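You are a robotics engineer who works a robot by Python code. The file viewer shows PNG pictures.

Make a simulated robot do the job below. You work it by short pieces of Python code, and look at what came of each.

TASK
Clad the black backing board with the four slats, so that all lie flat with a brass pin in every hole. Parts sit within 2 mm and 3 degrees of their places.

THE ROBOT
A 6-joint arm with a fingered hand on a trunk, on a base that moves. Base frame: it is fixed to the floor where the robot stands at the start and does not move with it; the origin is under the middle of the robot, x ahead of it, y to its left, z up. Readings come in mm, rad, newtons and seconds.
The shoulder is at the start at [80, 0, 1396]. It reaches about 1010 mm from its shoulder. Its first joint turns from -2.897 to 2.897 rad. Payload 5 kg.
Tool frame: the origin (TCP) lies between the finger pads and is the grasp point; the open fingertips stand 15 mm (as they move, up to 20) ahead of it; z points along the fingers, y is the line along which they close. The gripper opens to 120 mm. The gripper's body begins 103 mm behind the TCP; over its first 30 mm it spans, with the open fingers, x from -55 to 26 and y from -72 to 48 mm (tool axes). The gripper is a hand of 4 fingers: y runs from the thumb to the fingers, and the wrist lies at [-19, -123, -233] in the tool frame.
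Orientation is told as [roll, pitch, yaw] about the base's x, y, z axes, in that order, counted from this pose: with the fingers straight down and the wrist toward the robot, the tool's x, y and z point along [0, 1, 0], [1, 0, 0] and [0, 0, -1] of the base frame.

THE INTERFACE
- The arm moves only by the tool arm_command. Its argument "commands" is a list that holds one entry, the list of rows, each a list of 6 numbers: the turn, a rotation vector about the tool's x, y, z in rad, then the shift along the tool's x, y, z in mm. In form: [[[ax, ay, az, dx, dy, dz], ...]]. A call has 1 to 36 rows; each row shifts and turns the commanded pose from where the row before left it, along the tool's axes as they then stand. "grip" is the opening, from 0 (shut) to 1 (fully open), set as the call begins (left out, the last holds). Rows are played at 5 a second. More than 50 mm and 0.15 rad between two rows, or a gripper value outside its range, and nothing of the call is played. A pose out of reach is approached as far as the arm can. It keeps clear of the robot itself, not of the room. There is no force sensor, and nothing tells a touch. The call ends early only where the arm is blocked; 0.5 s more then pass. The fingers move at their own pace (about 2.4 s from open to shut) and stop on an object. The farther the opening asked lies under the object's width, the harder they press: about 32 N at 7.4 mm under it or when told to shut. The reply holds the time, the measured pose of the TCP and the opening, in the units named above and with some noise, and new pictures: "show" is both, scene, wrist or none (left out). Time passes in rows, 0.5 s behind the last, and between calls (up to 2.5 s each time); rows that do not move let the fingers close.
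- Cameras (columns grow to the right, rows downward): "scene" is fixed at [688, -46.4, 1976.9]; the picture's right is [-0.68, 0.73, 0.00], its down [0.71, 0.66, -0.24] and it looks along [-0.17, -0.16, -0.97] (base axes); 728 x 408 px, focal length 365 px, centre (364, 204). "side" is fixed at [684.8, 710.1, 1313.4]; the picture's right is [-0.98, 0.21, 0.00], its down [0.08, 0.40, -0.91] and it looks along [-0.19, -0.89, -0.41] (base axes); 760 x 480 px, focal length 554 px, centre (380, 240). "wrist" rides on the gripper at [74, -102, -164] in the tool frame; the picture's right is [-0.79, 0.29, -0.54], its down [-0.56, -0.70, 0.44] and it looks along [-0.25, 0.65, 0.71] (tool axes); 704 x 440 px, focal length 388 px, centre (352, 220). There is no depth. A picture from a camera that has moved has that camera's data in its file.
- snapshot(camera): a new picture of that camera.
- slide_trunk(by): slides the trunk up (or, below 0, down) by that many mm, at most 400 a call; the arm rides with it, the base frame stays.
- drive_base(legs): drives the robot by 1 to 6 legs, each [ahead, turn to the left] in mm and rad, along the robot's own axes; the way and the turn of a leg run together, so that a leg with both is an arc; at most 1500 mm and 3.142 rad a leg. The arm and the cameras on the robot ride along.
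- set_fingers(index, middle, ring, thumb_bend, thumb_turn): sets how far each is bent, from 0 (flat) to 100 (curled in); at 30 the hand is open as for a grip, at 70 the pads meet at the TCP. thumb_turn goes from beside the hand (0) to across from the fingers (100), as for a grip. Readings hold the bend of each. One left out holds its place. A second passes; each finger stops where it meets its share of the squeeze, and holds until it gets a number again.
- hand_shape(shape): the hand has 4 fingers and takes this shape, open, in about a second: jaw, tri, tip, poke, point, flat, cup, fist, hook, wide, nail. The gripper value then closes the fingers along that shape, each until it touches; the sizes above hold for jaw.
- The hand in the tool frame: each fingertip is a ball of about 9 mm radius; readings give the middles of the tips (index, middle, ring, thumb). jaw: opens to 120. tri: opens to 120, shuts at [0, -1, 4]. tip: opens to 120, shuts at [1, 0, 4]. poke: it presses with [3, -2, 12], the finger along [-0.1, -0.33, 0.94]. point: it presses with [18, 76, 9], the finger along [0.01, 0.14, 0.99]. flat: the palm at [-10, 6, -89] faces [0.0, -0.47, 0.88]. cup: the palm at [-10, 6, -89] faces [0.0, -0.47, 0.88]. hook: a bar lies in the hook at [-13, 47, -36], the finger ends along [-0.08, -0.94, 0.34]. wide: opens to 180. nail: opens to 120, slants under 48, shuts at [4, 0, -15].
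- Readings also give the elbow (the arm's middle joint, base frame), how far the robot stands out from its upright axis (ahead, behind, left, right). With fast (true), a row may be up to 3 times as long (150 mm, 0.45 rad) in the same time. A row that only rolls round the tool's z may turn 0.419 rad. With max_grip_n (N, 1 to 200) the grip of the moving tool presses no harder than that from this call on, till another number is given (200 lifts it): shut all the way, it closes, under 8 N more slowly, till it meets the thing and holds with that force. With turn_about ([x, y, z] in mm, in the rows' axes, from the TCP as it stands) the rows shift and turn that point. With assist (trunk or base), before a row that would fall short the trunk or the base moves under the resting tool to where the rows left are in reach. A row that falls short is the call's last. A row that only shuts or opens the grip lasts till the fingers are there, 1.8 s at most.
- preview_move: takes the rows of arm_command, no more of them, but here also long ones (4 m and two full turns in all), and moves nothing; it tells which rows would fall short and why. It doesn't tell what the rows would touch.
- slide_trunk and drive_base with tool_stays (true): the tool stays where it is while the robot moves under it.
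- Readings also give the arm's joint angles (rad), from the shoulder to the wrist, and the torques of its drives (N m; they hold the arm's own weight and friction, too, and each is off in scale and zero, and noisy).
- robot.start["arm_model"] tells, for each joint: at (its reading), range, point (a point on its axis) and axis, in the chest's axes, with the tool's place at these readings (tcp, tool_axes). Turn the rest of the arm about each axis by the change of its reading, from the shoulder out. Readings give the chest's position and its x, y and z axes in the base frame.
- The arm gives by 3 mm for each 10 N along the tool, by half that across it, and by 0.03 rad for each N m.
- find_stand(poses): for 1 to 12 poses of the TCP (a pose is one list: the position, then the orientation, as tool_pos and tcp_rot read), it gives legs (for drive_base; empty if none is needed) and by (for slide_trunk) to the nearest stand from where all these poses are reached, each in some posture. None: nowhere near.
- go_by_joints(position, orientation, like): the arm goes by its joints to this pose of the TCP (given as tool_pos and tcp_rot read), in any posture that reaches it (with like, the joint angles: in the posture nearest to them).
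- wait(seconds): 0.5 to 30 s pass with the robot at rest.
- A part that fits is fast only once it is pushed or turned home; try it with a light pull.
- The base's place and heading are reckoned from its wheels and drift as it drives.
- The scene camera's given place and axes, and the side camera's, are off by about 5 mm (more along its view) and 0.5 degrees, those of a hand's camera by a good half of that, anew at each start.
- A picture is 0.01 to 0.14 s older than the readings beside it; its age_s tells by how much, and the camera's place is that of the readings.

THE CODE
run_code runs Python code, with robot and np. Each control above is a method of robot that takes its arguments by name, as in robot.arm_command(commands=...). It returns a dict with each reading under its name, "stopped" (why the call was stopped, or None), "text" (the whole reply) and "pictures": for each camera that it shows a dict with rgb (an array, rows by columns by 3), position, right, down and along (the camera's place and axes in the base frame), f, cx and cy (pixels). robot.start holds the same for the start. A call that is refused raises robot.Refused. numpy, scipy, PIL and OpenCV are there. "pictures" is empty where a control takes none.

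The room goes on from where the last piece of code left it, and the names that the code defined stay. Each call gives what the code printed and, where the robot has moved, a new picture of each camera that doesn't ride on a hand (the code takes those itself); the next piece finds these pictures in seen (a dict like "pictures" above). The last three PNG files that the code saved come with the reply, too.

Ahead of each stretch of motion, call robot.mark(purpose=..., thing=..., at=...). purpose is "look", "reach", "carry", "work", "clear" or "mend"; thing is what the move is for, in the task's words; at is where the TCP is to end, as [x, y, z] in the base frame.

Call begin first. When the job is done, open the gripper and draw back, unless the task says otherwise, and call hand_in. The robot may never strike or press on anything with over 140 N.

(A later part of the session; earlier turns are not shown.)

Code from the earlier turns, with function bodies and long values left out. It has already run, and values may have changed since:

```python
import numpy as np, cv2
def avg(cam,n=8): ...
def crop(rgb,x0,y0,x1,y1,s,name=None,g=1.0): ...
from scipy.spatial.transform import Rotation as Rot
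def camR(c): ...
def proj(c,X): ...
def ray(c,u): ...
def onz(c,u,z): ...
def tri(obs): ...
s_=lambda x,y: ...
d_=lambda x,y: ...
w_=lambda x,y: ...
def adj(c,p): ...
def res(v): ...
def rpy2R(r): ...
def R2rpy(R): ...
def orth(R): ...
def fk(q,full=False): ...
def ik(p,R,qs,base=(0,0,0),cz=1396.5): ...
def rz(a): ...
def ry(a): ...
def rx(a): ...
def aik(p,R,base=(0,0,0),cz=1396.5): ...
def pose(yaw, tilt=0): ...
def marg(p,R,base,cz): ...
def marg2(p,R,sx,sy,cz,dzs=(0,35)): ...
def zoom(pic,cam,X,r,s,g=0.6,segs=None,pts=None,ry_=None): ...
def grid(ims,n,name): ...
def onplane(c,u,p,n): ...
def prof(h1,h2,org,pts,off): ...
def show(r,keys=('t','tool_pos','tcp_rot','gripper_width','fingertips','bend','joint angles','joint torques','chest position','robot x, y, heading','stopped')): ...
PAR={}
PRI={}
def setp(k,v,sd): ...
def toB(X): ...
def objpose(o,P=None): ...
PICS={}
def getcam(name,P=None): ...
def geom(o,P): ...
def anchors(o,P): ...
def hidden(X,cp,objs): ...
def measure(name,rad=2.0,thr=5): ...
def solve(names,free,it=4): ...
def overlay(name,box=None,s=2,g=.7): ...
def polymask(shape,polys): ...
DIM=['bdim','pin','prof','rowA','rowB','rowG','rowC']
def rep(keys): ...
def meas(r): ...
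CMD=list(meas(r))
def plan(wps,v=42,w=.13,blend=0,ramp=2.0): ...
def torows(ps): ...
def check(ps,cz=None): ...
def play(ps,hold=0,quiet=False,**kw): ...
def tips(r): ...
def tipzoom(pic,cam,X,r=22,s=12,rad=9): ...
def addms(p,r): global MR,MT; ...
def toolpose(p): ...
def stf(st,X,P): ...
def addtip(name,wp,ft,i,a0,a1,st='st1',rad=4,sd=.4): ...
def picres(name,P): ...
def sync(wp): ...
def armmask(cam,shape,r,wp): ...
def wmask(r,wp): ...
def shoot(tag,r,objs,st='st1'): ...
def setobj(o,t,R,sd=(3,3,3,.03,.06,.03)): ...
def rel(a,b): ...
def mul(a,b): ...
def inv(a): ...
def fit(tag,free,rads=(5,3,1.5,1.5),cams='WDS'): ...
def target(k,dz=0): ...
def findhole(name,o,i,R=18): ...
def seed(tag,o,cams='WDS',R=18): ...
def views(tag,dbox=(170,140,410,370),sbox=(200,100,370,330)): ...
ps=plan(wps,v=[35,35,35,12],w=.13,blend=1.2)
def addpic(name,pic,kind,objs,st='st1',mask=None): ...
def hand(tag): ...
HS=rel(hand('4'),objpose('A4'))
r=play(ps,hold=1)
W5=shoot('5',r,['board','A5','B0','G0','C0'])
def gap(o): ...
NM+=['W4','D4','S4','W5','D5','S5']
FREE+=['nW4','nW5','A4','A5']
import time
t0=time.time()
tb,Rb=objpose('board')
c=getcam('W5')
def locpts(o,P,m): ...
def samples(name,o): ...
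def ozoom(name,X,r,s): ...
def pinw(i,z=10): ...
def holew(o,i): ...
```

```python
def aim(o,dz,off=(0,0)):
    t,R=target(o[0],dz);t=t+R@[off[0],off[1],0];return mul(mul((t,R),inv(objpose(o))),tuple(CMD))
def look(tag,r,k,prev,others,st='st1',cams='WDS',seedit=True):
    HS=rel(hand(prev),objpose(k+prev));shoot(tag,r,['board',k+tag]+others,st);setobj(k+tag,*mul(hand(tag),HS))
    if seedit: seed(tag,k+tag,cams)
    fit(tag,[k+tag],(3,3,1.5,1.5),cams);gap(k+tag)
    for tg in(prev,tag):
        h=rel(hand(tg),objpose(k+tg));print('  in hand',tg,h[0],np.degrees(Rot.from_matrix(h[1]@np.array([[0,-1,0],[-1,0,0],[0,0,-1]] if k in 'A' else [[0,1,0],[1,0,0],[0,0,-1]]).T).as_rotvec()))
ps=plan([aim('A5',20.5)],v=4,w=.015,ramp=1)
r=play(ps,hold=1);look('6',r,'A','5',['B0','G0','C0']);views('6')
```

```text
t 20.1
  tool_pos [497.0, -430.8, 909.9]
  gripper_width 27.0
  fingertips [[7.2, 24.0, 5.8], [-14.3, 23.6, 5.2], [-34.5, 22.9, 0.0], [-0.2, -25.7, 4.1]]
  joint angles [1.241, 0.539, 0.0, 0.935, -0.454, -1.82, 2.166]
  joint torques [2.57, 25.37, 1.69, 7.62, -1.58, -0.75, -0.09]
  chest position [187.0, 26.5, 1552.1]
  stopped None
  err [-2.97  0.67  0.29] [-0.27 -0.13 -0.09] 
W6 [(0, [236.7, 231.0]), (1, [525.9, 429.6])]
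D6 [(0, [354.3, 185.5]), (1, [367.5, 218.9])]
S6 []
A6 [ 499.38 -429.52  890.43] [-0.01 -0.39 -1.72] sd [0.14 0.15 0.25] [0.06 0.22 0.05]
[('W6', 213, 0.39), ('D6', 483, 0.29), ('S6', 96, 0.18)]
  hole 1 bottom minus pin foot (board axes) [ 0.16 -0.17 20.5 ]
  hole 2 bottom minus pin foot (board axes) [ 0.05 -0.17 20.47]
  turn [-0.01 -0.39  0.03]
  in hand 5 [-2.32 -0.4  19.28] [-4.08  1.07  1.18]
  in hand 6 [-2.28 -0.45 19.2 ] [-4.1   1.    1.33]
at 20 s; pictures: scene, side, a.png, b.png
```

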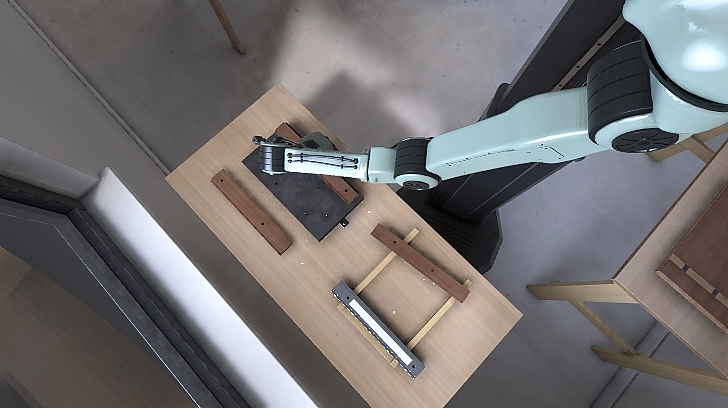

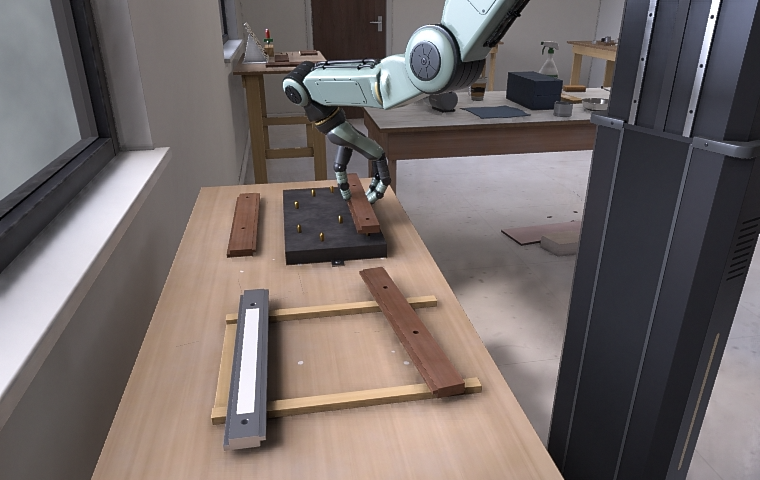

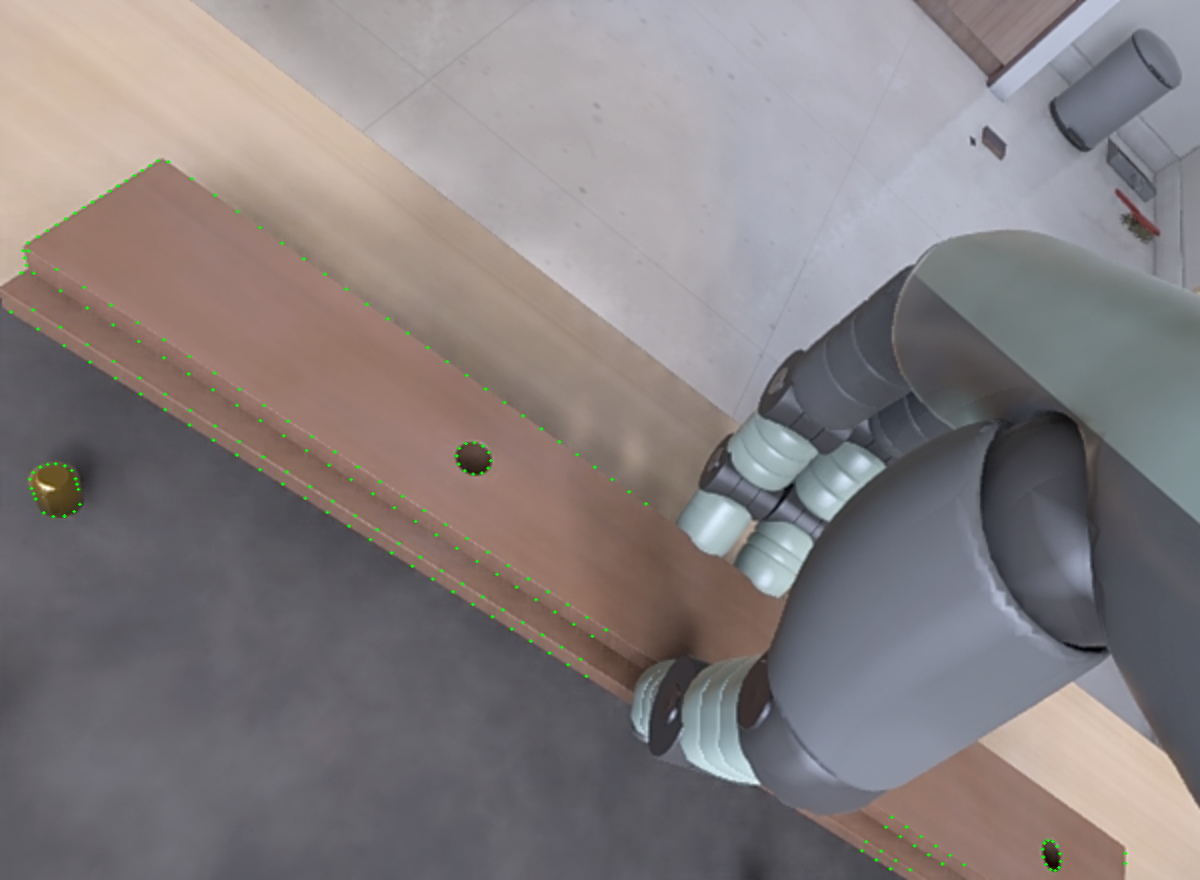

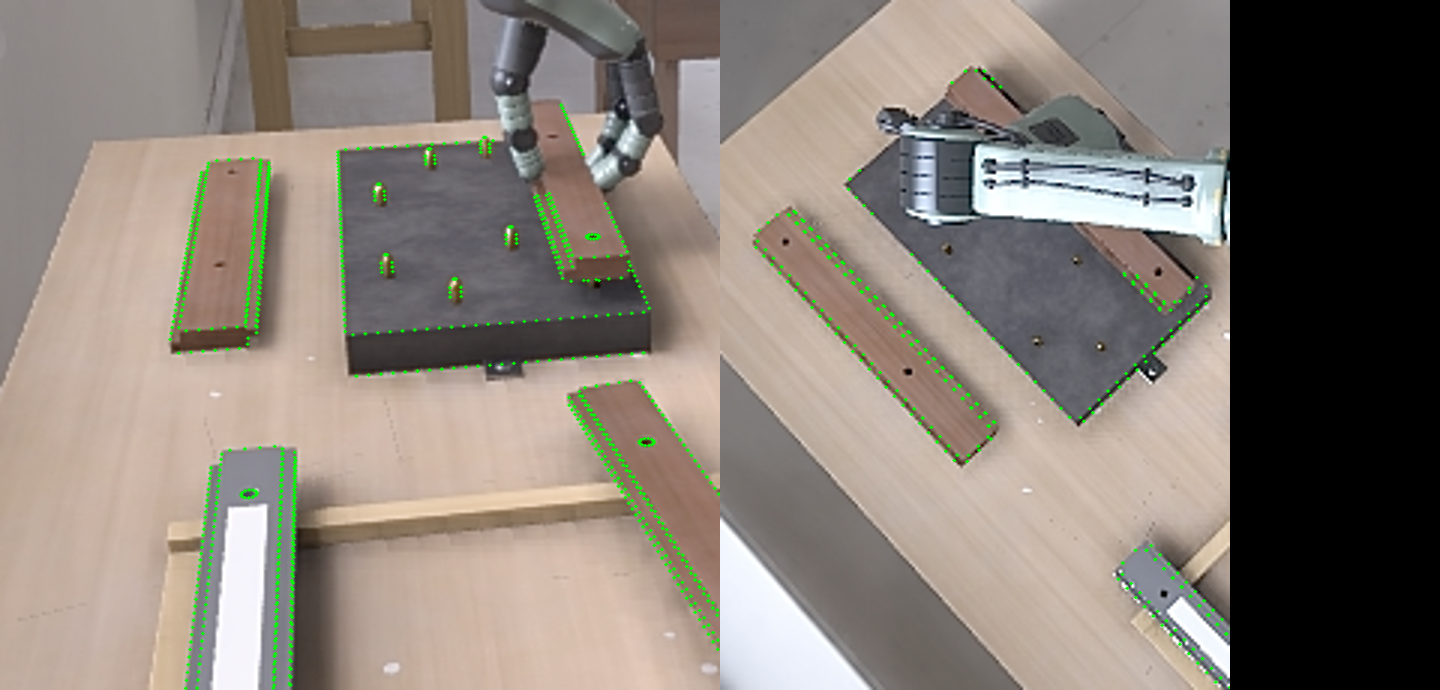

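```python
ps=plan([aim('A6',9.5)],v=2.5,w=.015,ramp=1)
r=play(ps);look('7',r,'A','6',['B0','G0','C0']);views('7')
```

```text
t 21.6
  tool_pos [497.8, -431.6, 899.7]
  gripper_width 27.1
  fingertips [[7.2, 24.0, 5.8], [-14.3, 23.6, 5.2], [-34.5, 22.9, 0.0], [-0.2, -25.7, 4.1]]
  joint angles [1.241, 0.557, 0.0, 0.873, -0.452, -1.789, 2.182]
  joint torques [2.01, 24.42, 1.73, 6.87, -0.84, -0.98, -0.15]
  chest position [187.0, 26.2, 1552.1]
  stopped None
  err [-2.19 -0.29  1.08] [0.06 0.05 0.08] 
W7 [(0, [236.1, 230.9]), (1, [526.2, 429.3])]
D7 [(1, [367.5, 223.1])]
S7 []
A7 [ 499.6  -429.29  880.46] [ 0.4   0.32 -1.7 ] sd [0.16 0.14 0.24] [0.05 0.22 0.05]
[('W7', 208, 0.3), ('D7', 459, 0.27), ('S7', 102, 0.19)]
  hole 1 bottom minus pin foot (board axes) [0.39 0.07 9.99]
  hole 2 bottom minus pin foot (board axes) [ 0.2   0.07 11.46]
  turn [0.4  0.32 0.05]
  in hand 6 [-2.31 -0.5  19.22] [-4.09  0.99  1.34]
  in hand 7 [-2.17 -0.45 19.12] [-4.29  0.94  1.28]
at 22 s; pictures: scene, side, a.png, b.png
```

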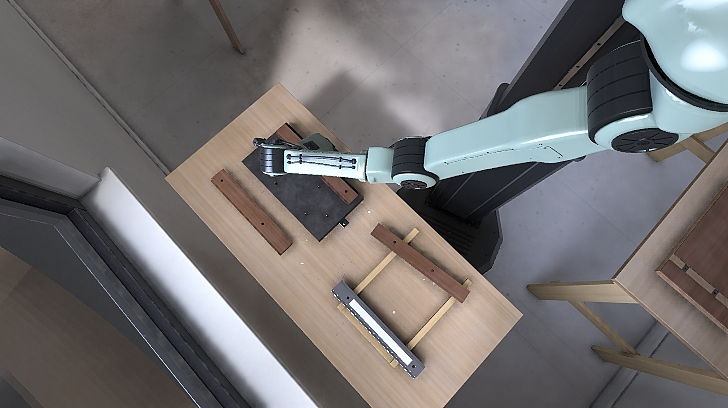

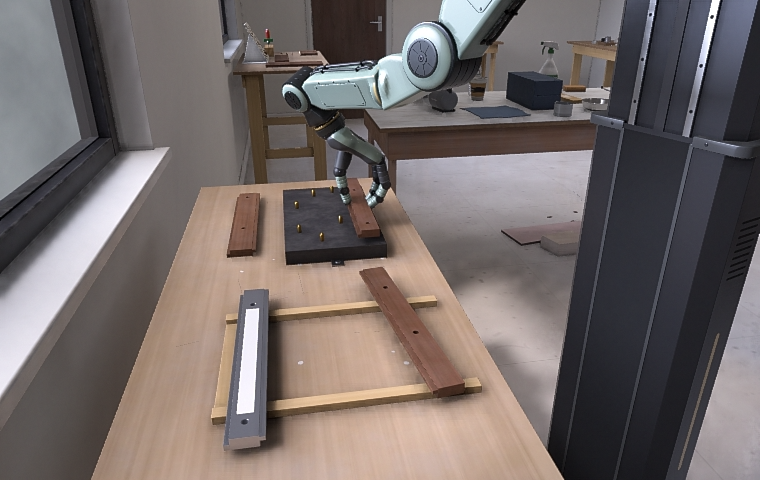

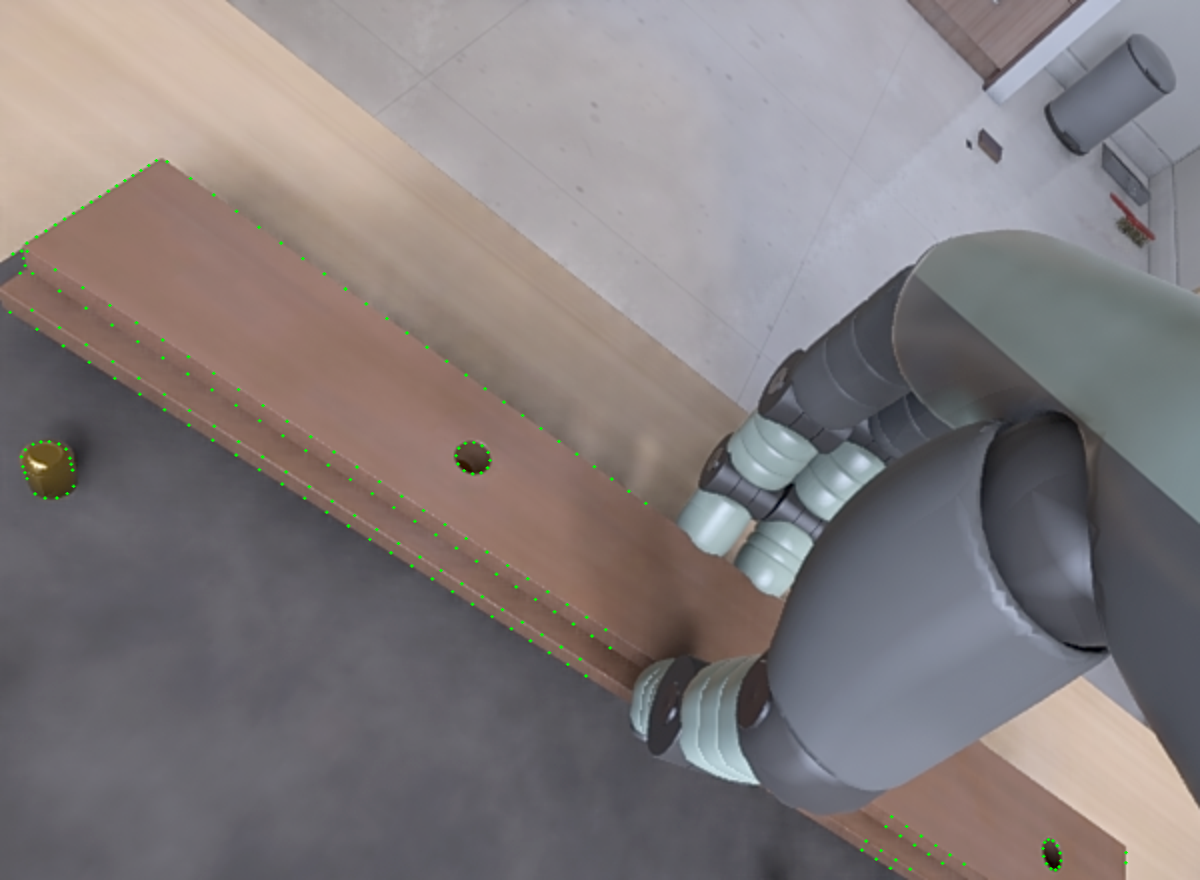

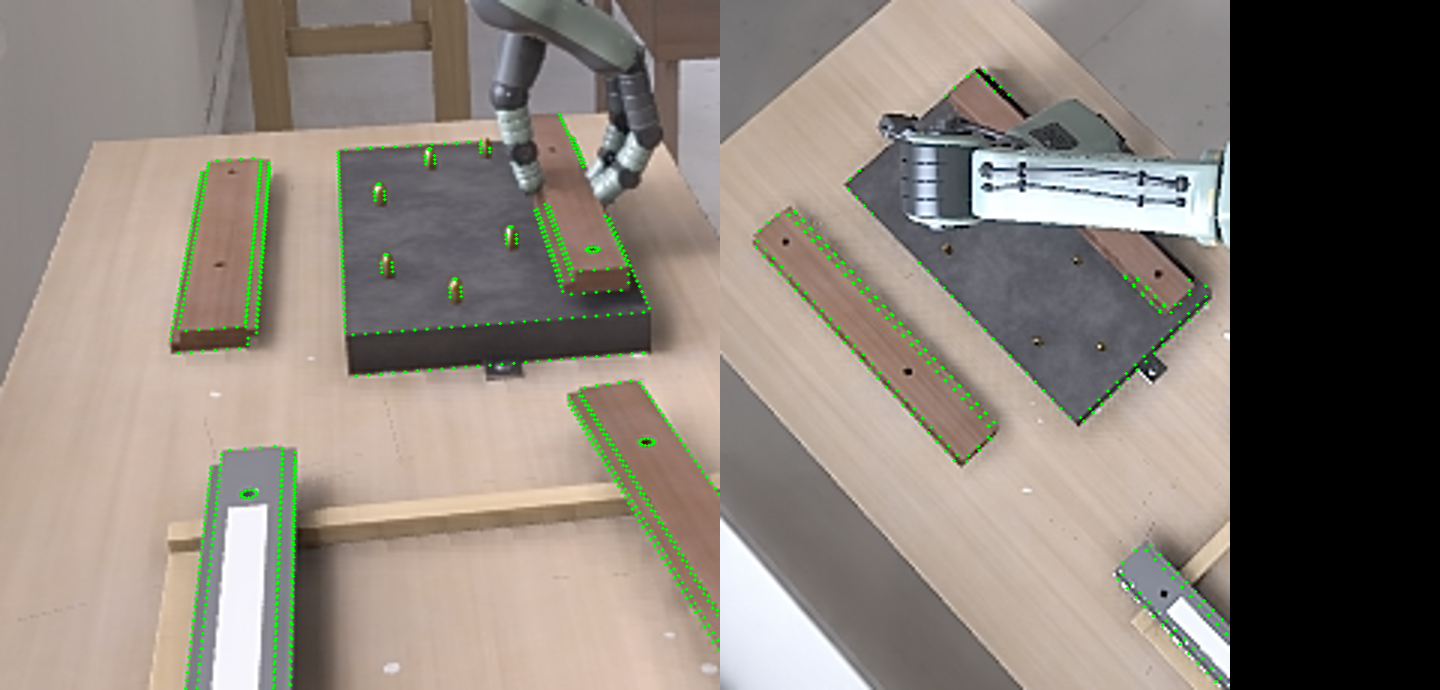

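```python
robot.mark(purpose='work',thing='press the first slat home on its pins',at=(CMD[0]-[0,0,12]).round(1).tolist())
ps=plan([(CMD[0]-[0,0,12],CMD[1])],v=2.5,ramp=1)
r=play(ps);look('8',r,'A','7',['B0','G0','C0'],seedit=False);views('8')
```

```text
t 23.0
  tool_pos [498.0, -430.5, 889.8]
  gripper_width 27.1
  fingertips [[7.2, 24.0, 5.8], [-14.3, 23.6, 5.2], [-34.5, 22.9, 0.0], [-0.2, -25.7, 4.1]]
  joint angles [1.241, 0.571, 0.0, 0.815, -0.449, -1.749, 2.201]
  joint torques [3.46, 22.37, 2.03, 5.86, -0.86, -0.26, -0.05]
  chest position [186.6, 28.6, 1553.2]
  stopped None
  err [-1.99  0.81  3.18] [-0.17 -0.18  0.  ] 
A8 [ 499.22 -428.93  871.1 ] [-0.18  0.25 -1.74] sd [0.15 0.11 0.15] [0.05 0.23 0.05]
[('W8', 208, 0.34), ('D8', 488, 0.26), ('S8', 104, 0.2)]
  hole 1 bottom minus pin foot (board axes) [-0.04  0.41  1.39]
  hole 2 bottom minus pin foot (board axes) [-0.09  0.41  0.72]
  turn [-0.18  0.25  0.01]
  in hand 7 [-2.22 -0.28 19.08] [-4.3   0.93  1.28]
  in hand 8 [-2.47 -0.37 18.7 ] [-4.27  1.41  1.32]
at 23 s; pictures: scene, side, a.png, b.png
```

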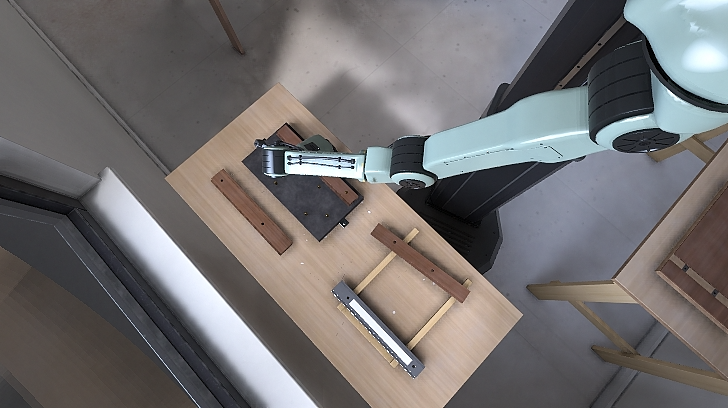

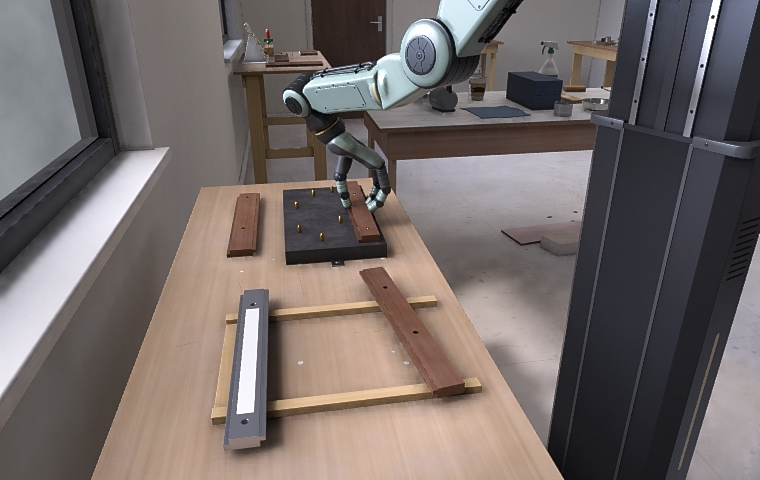

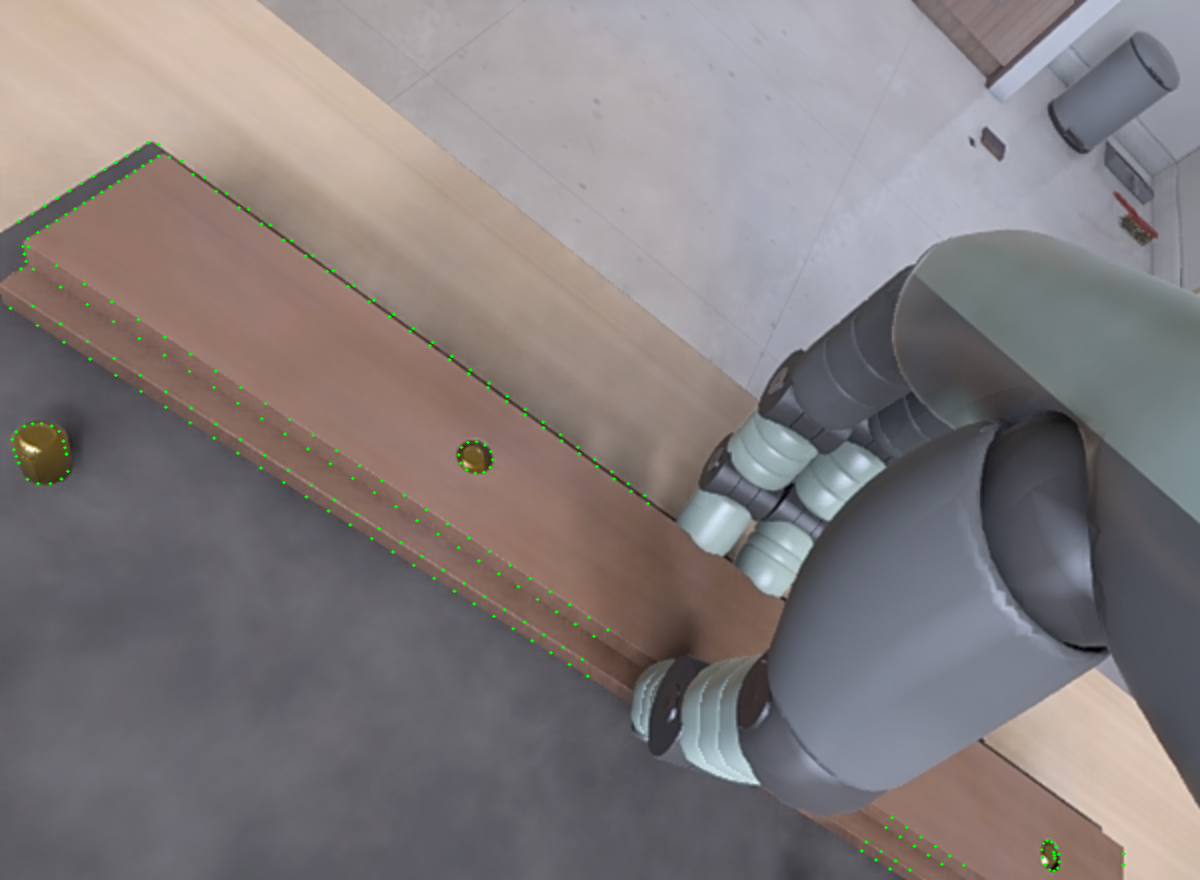

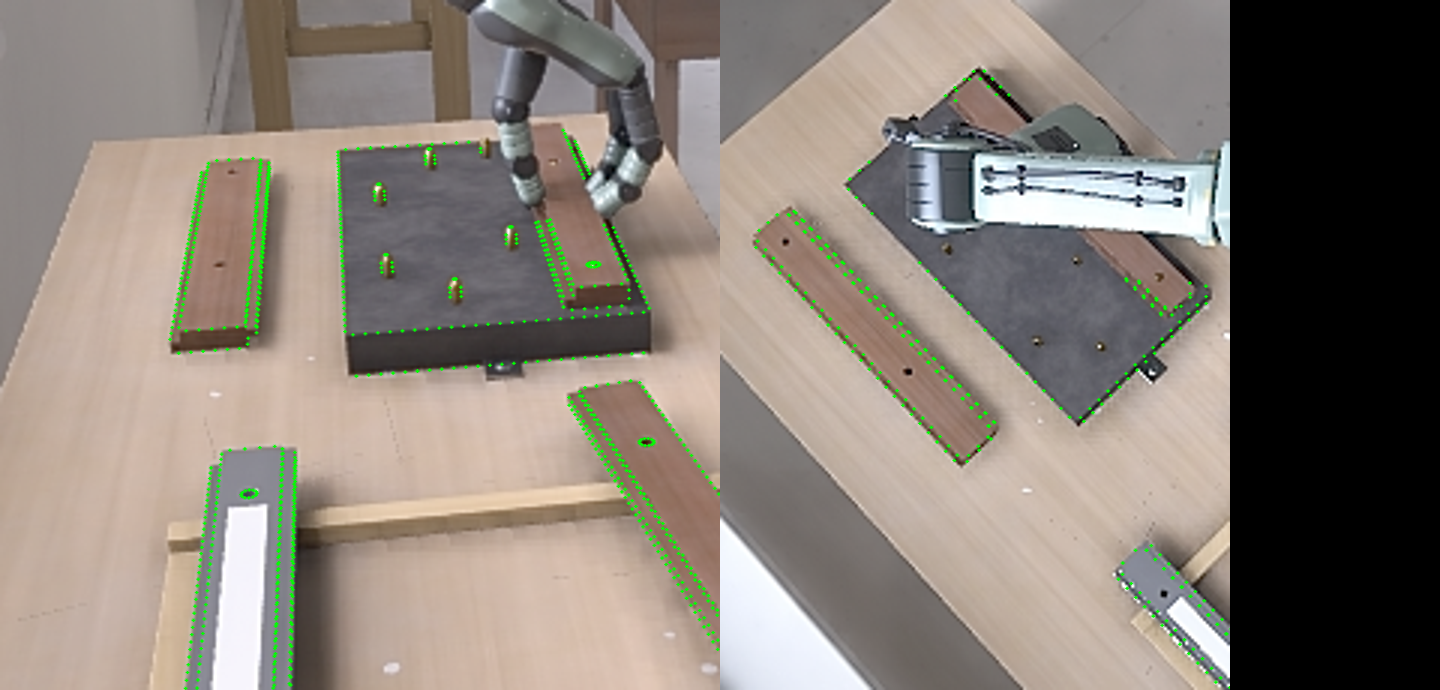

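```python
ps=plan([(CMD[0]-[0,0,4.5],CMD[1])],v=2,ramp=1)
r=play(ps,hold=1);look('9',r,'A','8',['B0','G0','C0'],seedit=False)
grid([zoom(PICS['W'+t]['pic'],getcam('W'+t),X,22,10,.7) for t in '89' for X in(holew('A9',0),holew('A9',1))]+[zoom(PICS['D'+t]['pic'],getcam('D'+t),holew('A9',1),22,10,.6) for t in '89'],2,'a.png')
```

```text
t 24.0
  tool_pos [497.8, -429.8, 888.3]
  gripper_width 27.8
  fingertips [[7.2, 24.0, 5.8], [-13.7, 23.3, 4.6], [-34.5, 22.9, 0.0], [-0.2, -25.7, 4.1]]
  joint angles [1.243, 0.576, 0.0, 0.803, -0.449, -1.744, 2.204]
  joint torques [3.54, 18.61, 1.82, 4.12, -0.26, 0.42, -0.16]
  chest position [186.1, 28.7, 1552.3]
  stopped None
  err [-2.19  1.51  6.18] [-0.17 -0.18 -0.05] 
A9 [ 499.15 -428.95  871.03] [-0.19  0.2  -1.7 ] sd [0.15 0.11 0.15] [0.05 0.22 0.05]
[('W9', 241, 0.3), ('D9', 490, 0.25), ('S9', 103, 0.19)]
  hole 1 bottom minus pin foot (board axes) [-0.06  0.39  1.33]
  hole 2 bottom minus pin foot (board axes) [-0.26  0.39  0.63]
  turn [-0.19  0.2   0.05]
  in hand 8 [-2.33 -0.26 18.68] [-4.27  1.4   1.32]
  in hand 9 [-2.54 -0.45 18.18] [-4.24  1.36  1.24]
at 24 s; pictures: scene, side, a.png
```

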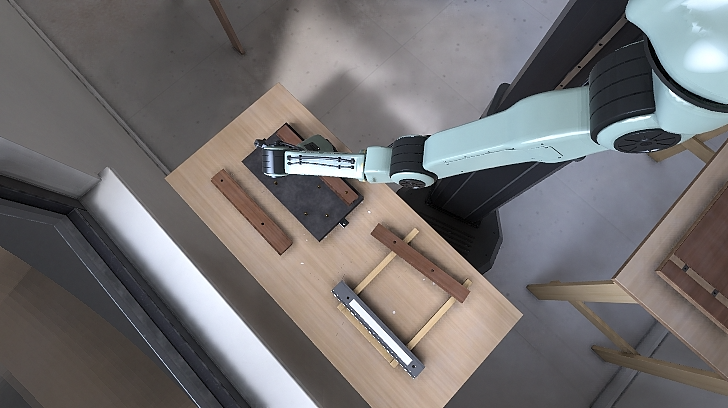

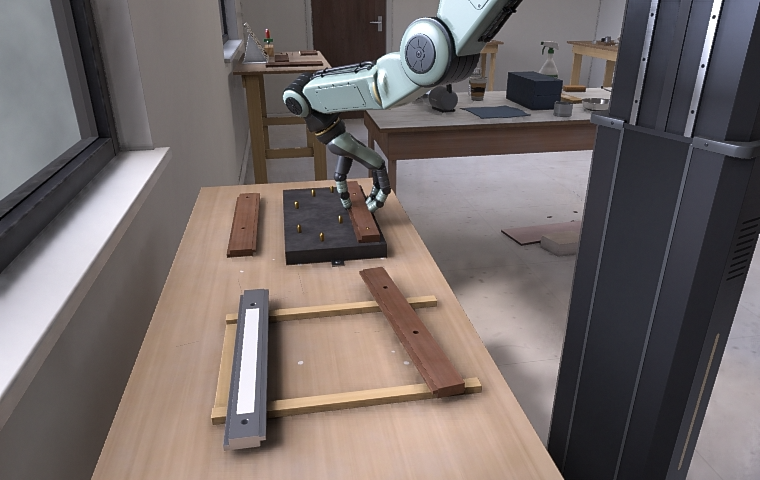

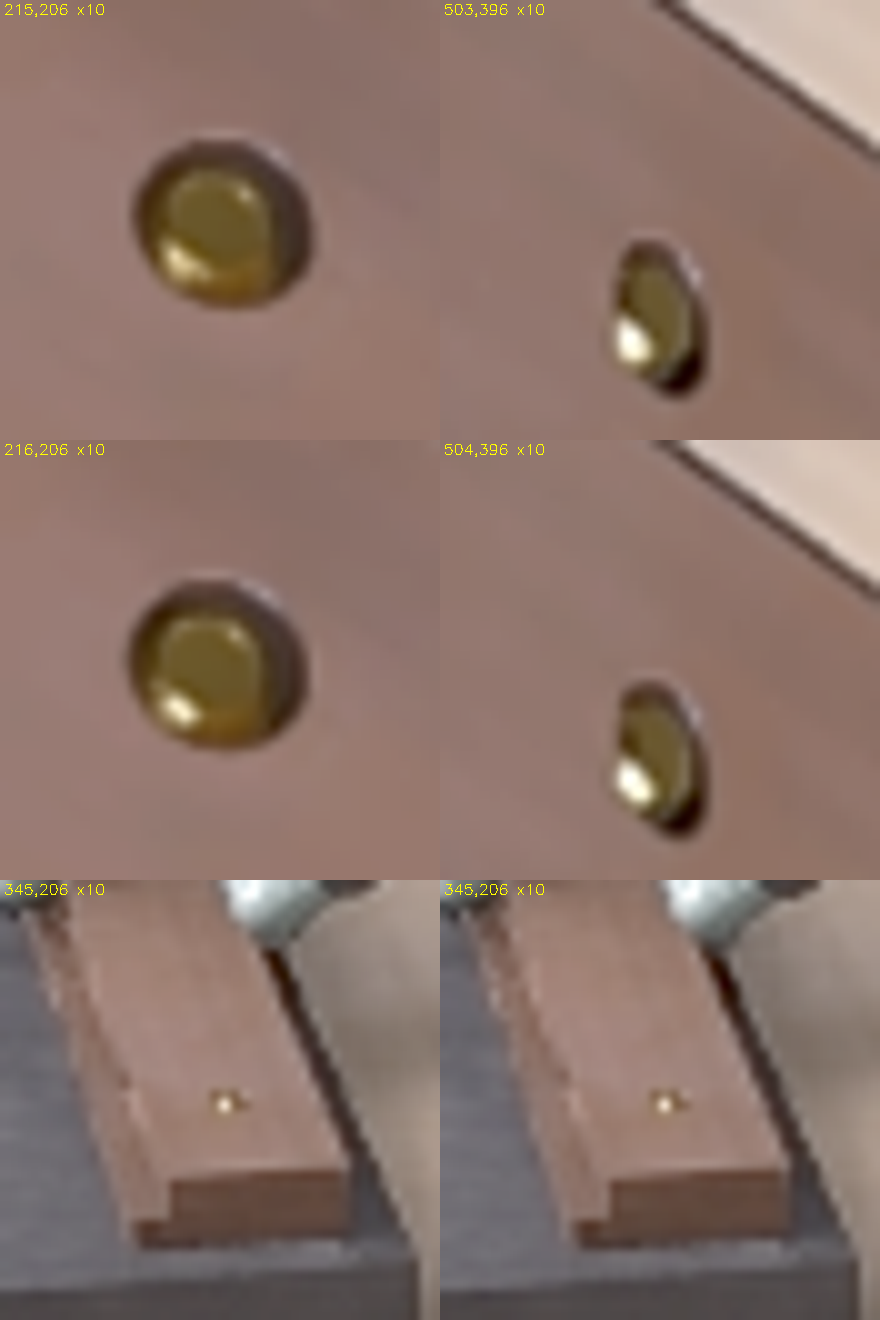

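```python
for tg in '6789': NM+=['W'+tg]+(['D'+tg,'S'+tg] if tg in '69' else []);FREE+=['nW'+tg,'A'+tg]
for n in NM: PICS[n]['pts']=[q for q in PICS[n]['pts'] if n[0]!='W' and q[0]!='board']
for rad in(1.5,1.5):
    for n in NM: measure(n,rad if n[0]=='W' else 1.3)
    SD=solve(NM,FREE+DIM,2)
rep(['mount','cams','camd','zt','board','A9']+DIM);gap('A6');gap('A9')
def edgeres(name,o):
    m=PICS[name]['M'][o];c=getcam(name);t,R=objpose(o);e=((proj(c,locpts(o,PAR,m)@R.T+t)-m['m'])*m['n']).sum(1);E,_=geom(o,PAR)
    for ty in(0,1):
        for i in np.unique(m['i'][m['ty']==ty]):
            q=(m['ty']==ty)&(m['i']==i);print(name,o,ty,i,q.sum(),'med %.2f'%np.median(e[q]),'n',m['n'][q].mean(0),np.round(E[i][:2],1).ravel() if ty==0 else '')
for n in('W9','D9'):
    for o in('board','A9'): edgeres(n,o)
t,R=objpose('A9')
grid([ozoom('W9',t+R@[0,-170,8],60,6),ozoom('D9',t+R@[0,170,0],24,15)],2,'a.png')
```

```text
mount [-2.5766, -0.6763, -1.3039, -0.0056, 0.0069, 0.0013] sd [0.34, 0.344, 0.4, 0.001, 0.001, 0.001]
cams [-2.1337, 4.7046, 2.0042, -0.0026, -0.0013, 0.0034] sd [2.462, 1.52, 1.025, 0.001, 0.002, 0.001]
camd [-1.6104, 1.5269, 4.9554, -0.0008, -0.0053, 0.0036] sd [1.083, 0.869, 0.617, 0.0, 0.0, 0.001]
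zt [840.7992] sd [0.355]
board [566.6778, -431.0578, -0.0316] sd [0.256, 0.265, 0.001]
A9 [498.7481, -428.6082, 870.8079, -0.0022, 0.0051, -0.0312] sd [0.314, 0.343, 0.389, 0.001, 0.004, 0.001]
bdim [195.8407, 363.4476, 29.0974] sd [0.201, 0.334, 0.105]
pin [3.7423, 16.4332, 2.4811, 13.6636] sd [0.023, 0.147, 0.134, 0.182]
prof [15.6512, 6.7482, 7.602, 12.9547, 339.5823, 4.1983] sd [0.057, 0.027, 0.071, 0.399, 0.285, 0.015]
rowA [-67.588, -74.6067, 135.3965, 17.9372, 0.3958] sd [0.131, 0.164, 0.193, 0.026, 0.17]
rowB [-20.6626, -140.0305, 59.8152, 21.2661, 0.0723] sd [0.092, 0.141, 0.177, 0.161, 0.203]
rowG [25.3862, -119.9232, 145.2274, 16.3498, 0.1674] sd [0.102, 0.187, 0.188, 0.064, 0.173]
rowC [67.9428, -45.1333, 95.1958, 18.6497, -0.4285] sd [0.112, 0.162, 0.156, 0.098, 0.187]
rtip [8.4261, 10.3641] sd [0.182, 0.231]
  hole 1 bottom minus pin foot (board axes) [-0.12 -0.05 20.67]
  hole 2 bottom minus pin foot (board axes) [-0.14 -0.05 20.66]
  turn [-0.   -0.33  0.  ]
  hole 1 bottom minus pin foot (board axes) [-0.36  0.31  1.08]
  hole 2 bottom minus pin foot (board axes) [-0.43  0.3   0.61]
  turn [-0.13  0.29  0.02]
W9 board 0 0 1 med 0.49 n [ 0.58 -0.81] [ -97.9 -181.7    0.   -97.9  181.7    0. ]
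W9 board 0 1 12 med 0.01 n [0.52 0.85] [ -97.9 -181.7    0.    97.9 -181.7    0. ]
W9 board 1 1 3 med -0.07 n [-0.97  0.16] 
W9 board 1 2 17 med 0.12 n [-0.27  0.17] 
W9 A9 0 0 1 med -0.11 n [ 0.58 -0.81] [ -17.9 -169.4   15.7  -17.9  170.2   15.7]
W9 A9 0 1 16 med 0.01 n [0.54 0.84] [ -17.9 -169.4   15.7   17.9 -169.4   15.7]
W9 A9 0 2 2 med -0.02 n [1.   0.02] [-17.9 170.2  15.7  17.9 170.2  15.7]
W9 A9 0 3 32 med -0.07 n [ 0.55 -0.84] [  17.9 -169.4   15.7   17.9  170.2   15.7]
W9 A9 0 4 3 med -0.45 n [ 0.97 -0.23] [  17.9 -169.4   15.7   17.9 -169.4    7.6]
W9 A9 0 6 24 med -0.37 n [ 0.55 -0.84] [  17.9 -169.4    7.6   17.9  170.2    7.6]
W9 A9 0 7 2 med 0.20 n [0.55 0.83] [  17.9 -169.4    7.6   24.7 -169.4    7.6]
W9 A9 0 9 29 med 0.42 n [ 0.54 -0.84] [  24.7 -169.4    7.6   24.7  170.2    7.6]
W9 A9 0 12 31 med -0.25 n [ 0.54 -0.84] [  24.7 -169.4    0.    24.7  170.2    0. ]
W9 A9 1 0 12 med 0.27 n [-0.01  0.  ] 
W9 A9 1 1 10 med 0.12 n [-0.19  0.08] 
D9 board 0 0 17 med 0.01 n [ 0.91 -0.41] [ -97.9 -181.7    0.   -97.9  181.7    0. ]
D9 board 0 1 11 med -0.12 n [0.06 1.  ] [ -97.9 -181.7    0.    97.9 -181.7    0. ]
D9 board 0 2 40 med -0.06 n [ 1.   -0.04] [  97.9 -181.7    0.    97.9  181.7    0. ]
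D9 board 0 3 25 med -0.01 n [0.08 1.  ] [-97.9 181.7   0.   97.9 181.7   0. ]
D9 board 0 7 25 med 0.04 n [0.08 1.  ] [-97.9 181.7 -29.1  97.9 181.7 -29.1]
D9 board 1 1 3 med 0.52 n [0.02 0.99] 
D9 board 1 2 1 med -0.18 n [-1.    0.04] 
D9 board 1 3 9 med -0.07 n [-0.65  0.36] 
D9 board 1 4 6 med -0.04 n [-1.    0.06] 
D9 board 1 5 9 med 0.05 n [-0.65  0.37] 
D9 board 1 6 9 med -0.02 n [-0.65  0.38] 
D9 board 1 7 9 med 0.04 n [-0.64  0.38] 
D9 A9 0 0 13 med -0.23 n [ 0.92 -0.4 ] [ -17.9 -169.4   15.7  -17.9  170.2   15.7]
D9 A9 0 2 4 med -0.08 n [0.08 1.  ] [-17.9 170.2  15.7  17.9 170.2  15.7]
D9 A9 0 14 5 med 0.02 n [-0.08 -1.  ] [ 24.7 170.2   0.  -17.9 170.2   0. ]
D9 A9 0 17 1 med 0.08 n [-1.    0.01] [-17.9 170.2   0.  -17.9 170.2  15.7]
D9 A9 1 1 11 med -0.43 n [ 0.08 -0.03]
at 24 s; pictures: a.png
```

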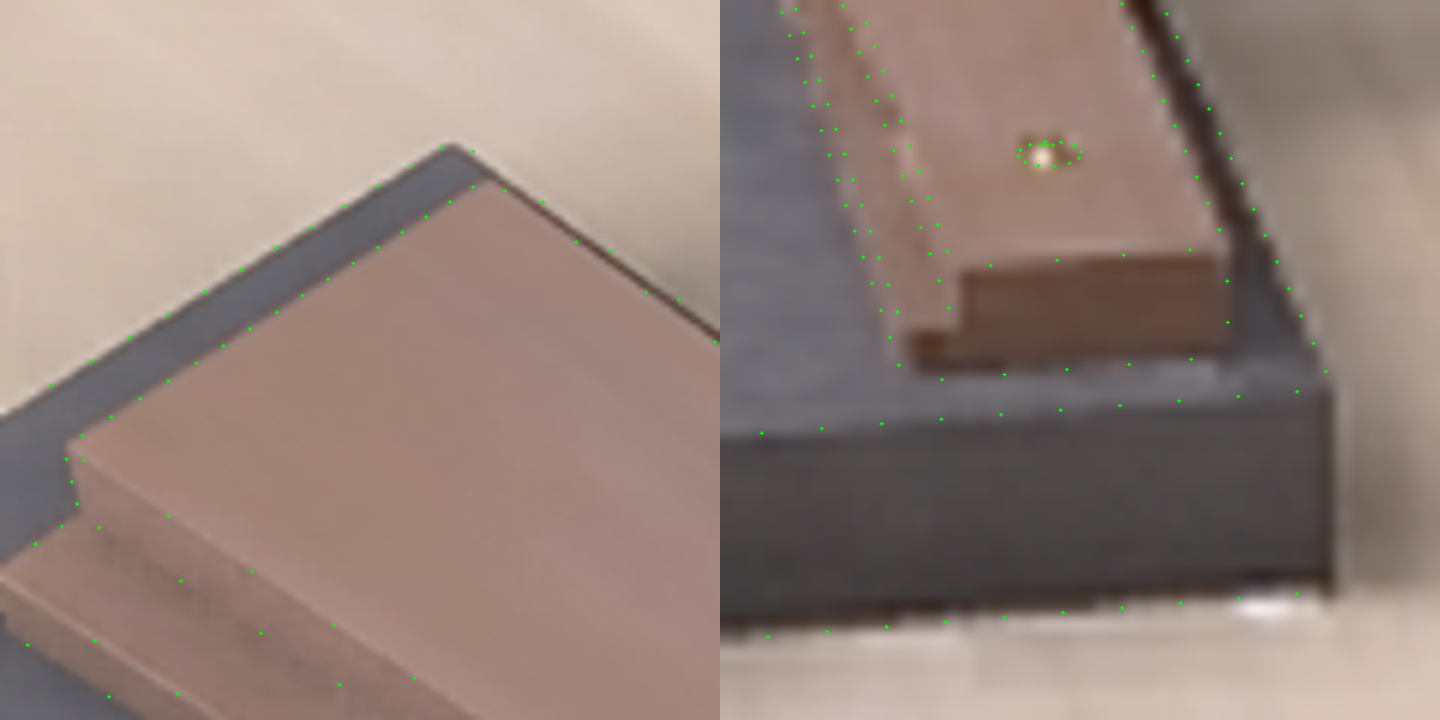

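```python
robot.mark(purpose='work',thing='check the first slat with a light pull',at=[498,-430,891])
print(CMD[0])
ps=plan([(CMD[0]+[0,0,8.8],CMD[1])],v=3,ramp=1)
r=play(ps,hold=1);look('10',r,'A','9',['B0','G0','C0'],seedit=False)
grid([zoom(PICS['W'+t]['pic'],getcam('W'+t),X,22,10,.7) for t in ('9','10') for X in(holew('A9',0),holew('A9',1))],2,'a.png')
```

```text
[ 499.99 -431.31  882.12]
  t 25.1
  tool_pos [497.0, -431.6, 890.6]
  gripper_width 28.1
  fingertips [[7.2, 24.0, 5.8], [-13.8, 24.1, 5.2], [-35.8, 22.6, 1.1], [-0.2, -25.7, 4.1]]
  joint angles [1.241, 0.567, 0.0, 0.831, -0.449, -1.759, 2.196]
  joint torques [2.96, 25.1, 1.78, 7.44, -1.55, -0.86, -0.08]
  chest position [186.7, 27.5, 1551.0]
  stopped None
  err [-2.99 -0.29 -0.32] [ 0.11 -0.07  0.02] 
A10 [ 499.   -429.09  872.08] [-0.24  0.41 -1.76] sd [0.14 0.13 0.22] [0.05 0.23 0.04]
[('W10', 196, 0.32), ('D10', 472, 0.27), ('S10', 128, 0.2)]
  hole 1 bottom minus pin foot (board axes) [-0.05 -0.16  2.49]
  hole 2 bottom minus pin foot (board axes) [-0.25 -0.17  1.62]
  turn [-0.24  0.41  0.05]
  in hand 9 [-2.34 -0.31 17.99] [-4.35  1.33  1.32]
  in hand 10 [-2.03 -0.12 18.91] [-4.42  1.61  1.3 ]
at 25 s; pictures: scene, side, a.png
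```

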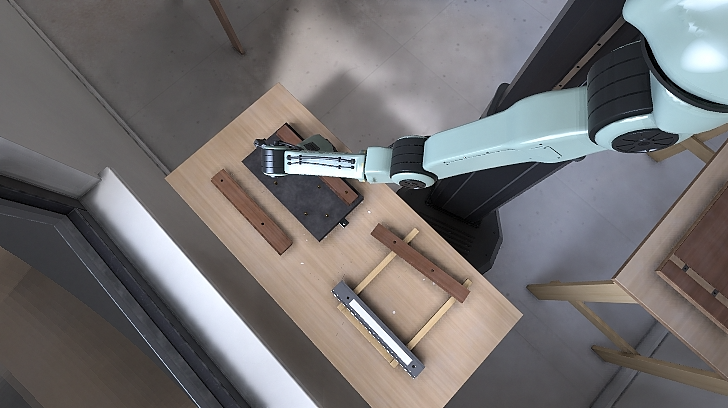

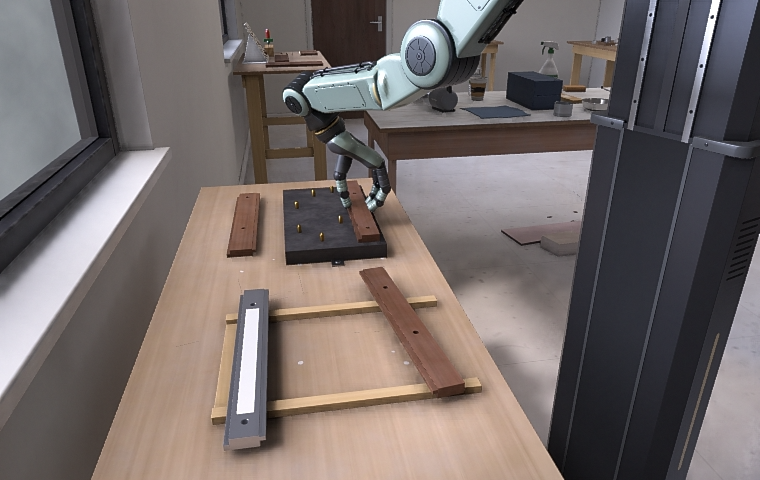

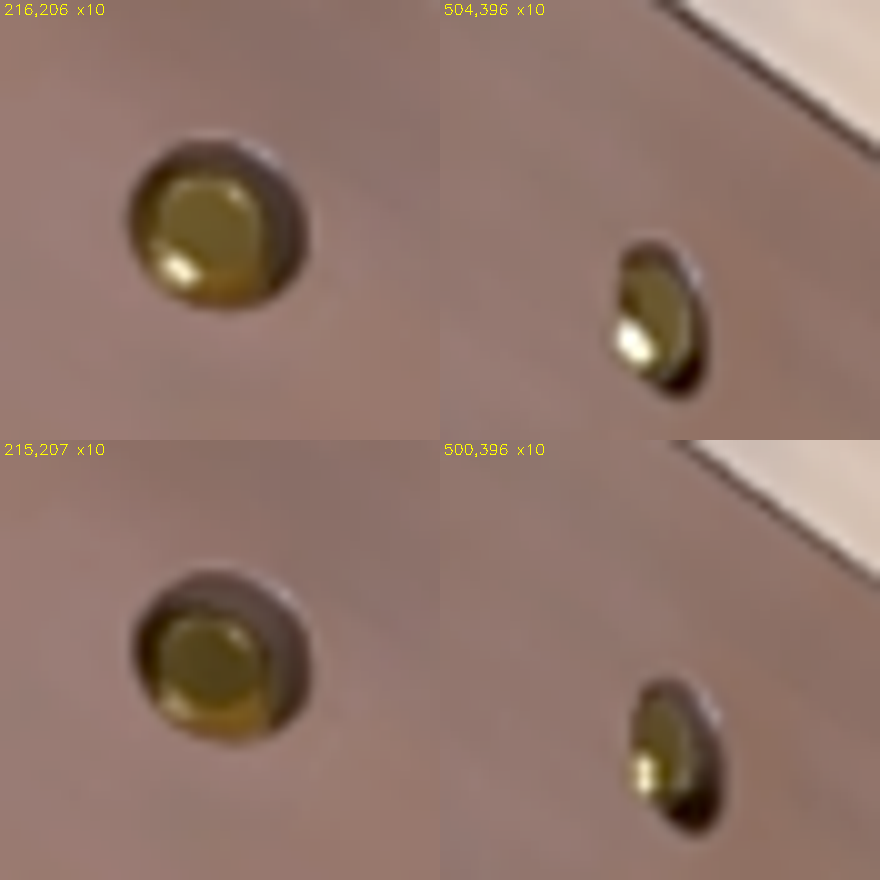

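```python
robot.mark(purpose='work',thing='press the first slat home on its pins',at=[498,-430,887])
ps=plan([(CMD[0]-[0,0,18],CMD[1])],v=3.5,ramp=1)
r=play(ps,hold=1,max_grip_n=30);look('11',r,'A','10',['B0','G0','C0'],seedit=False)
grid([zoom(PICS['W'+t]['pic'],getcam('W'+t),X,22,10,.7) for t in ('9','11') for X in(holew('A9',0),holew('A9',1))]+[zoom(PICS['D'+t]['pic'],getcam('D'+t),holew('A9',1),22,10,.6) for t in ('9','11')],2,'a.png')
print(tips(r)-[0,0,objpose('board')[0][2]])
```

```text
t 26.8
  tool_pos [497.0, -431.9, 886.7]
  gripper_width 27.7
  fingertips [[7.5, 22.0, 4.6], [-13.4, 23.4, 3.9], [-35.8, 22.6, 1.1], [-0.4, -24.5, 2.6]]
  joint angles [1.243, 0.585, 0.0, 0.78, -0.447, -1.73, 2.215]
  joint torques [4.2, 9.99, 1.83, -0.13, 0.82, 1.87, -0.11]
  chest position [186.1, 31.4, 1552.3]
  stopped None
  err [-2.99 -0.59 13.78] [-0.29 -0.29 -0.35] 
A11 [ 498.18 -429.11  869.13] [-0.73  0.46 -1.67] sd [0.14 0.1  0.17] [0.06 0.24 0.05]
[('W11', 206, 0.33), ('D11', 482, 0.29), ('S11', 132, 0.2)]
  hole 1 bottom minus pin foot (board axes) [-0.74 -0.2   0.19]
  hole 2 bottom minus pin foot (board axes) [-1.29 -0.22 -2.49]
  turn [-0.73  0.46  0.15]
  in hand 10 [-2.04 -0.12 18.92] [-4.43  1.61  1.3 ]
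  in hand 11 [-2.37  0.63 18.52] [-4.63  1.7   0.84]
[[ 475.3  -439.     10.46]
 [ 474.13 -418.1    11.41]
 [ 475.02 -395.76   14.64]
 [ 521.63 -431.82   16.03]]
at 27 s; pictures: scene, side, a.png
```

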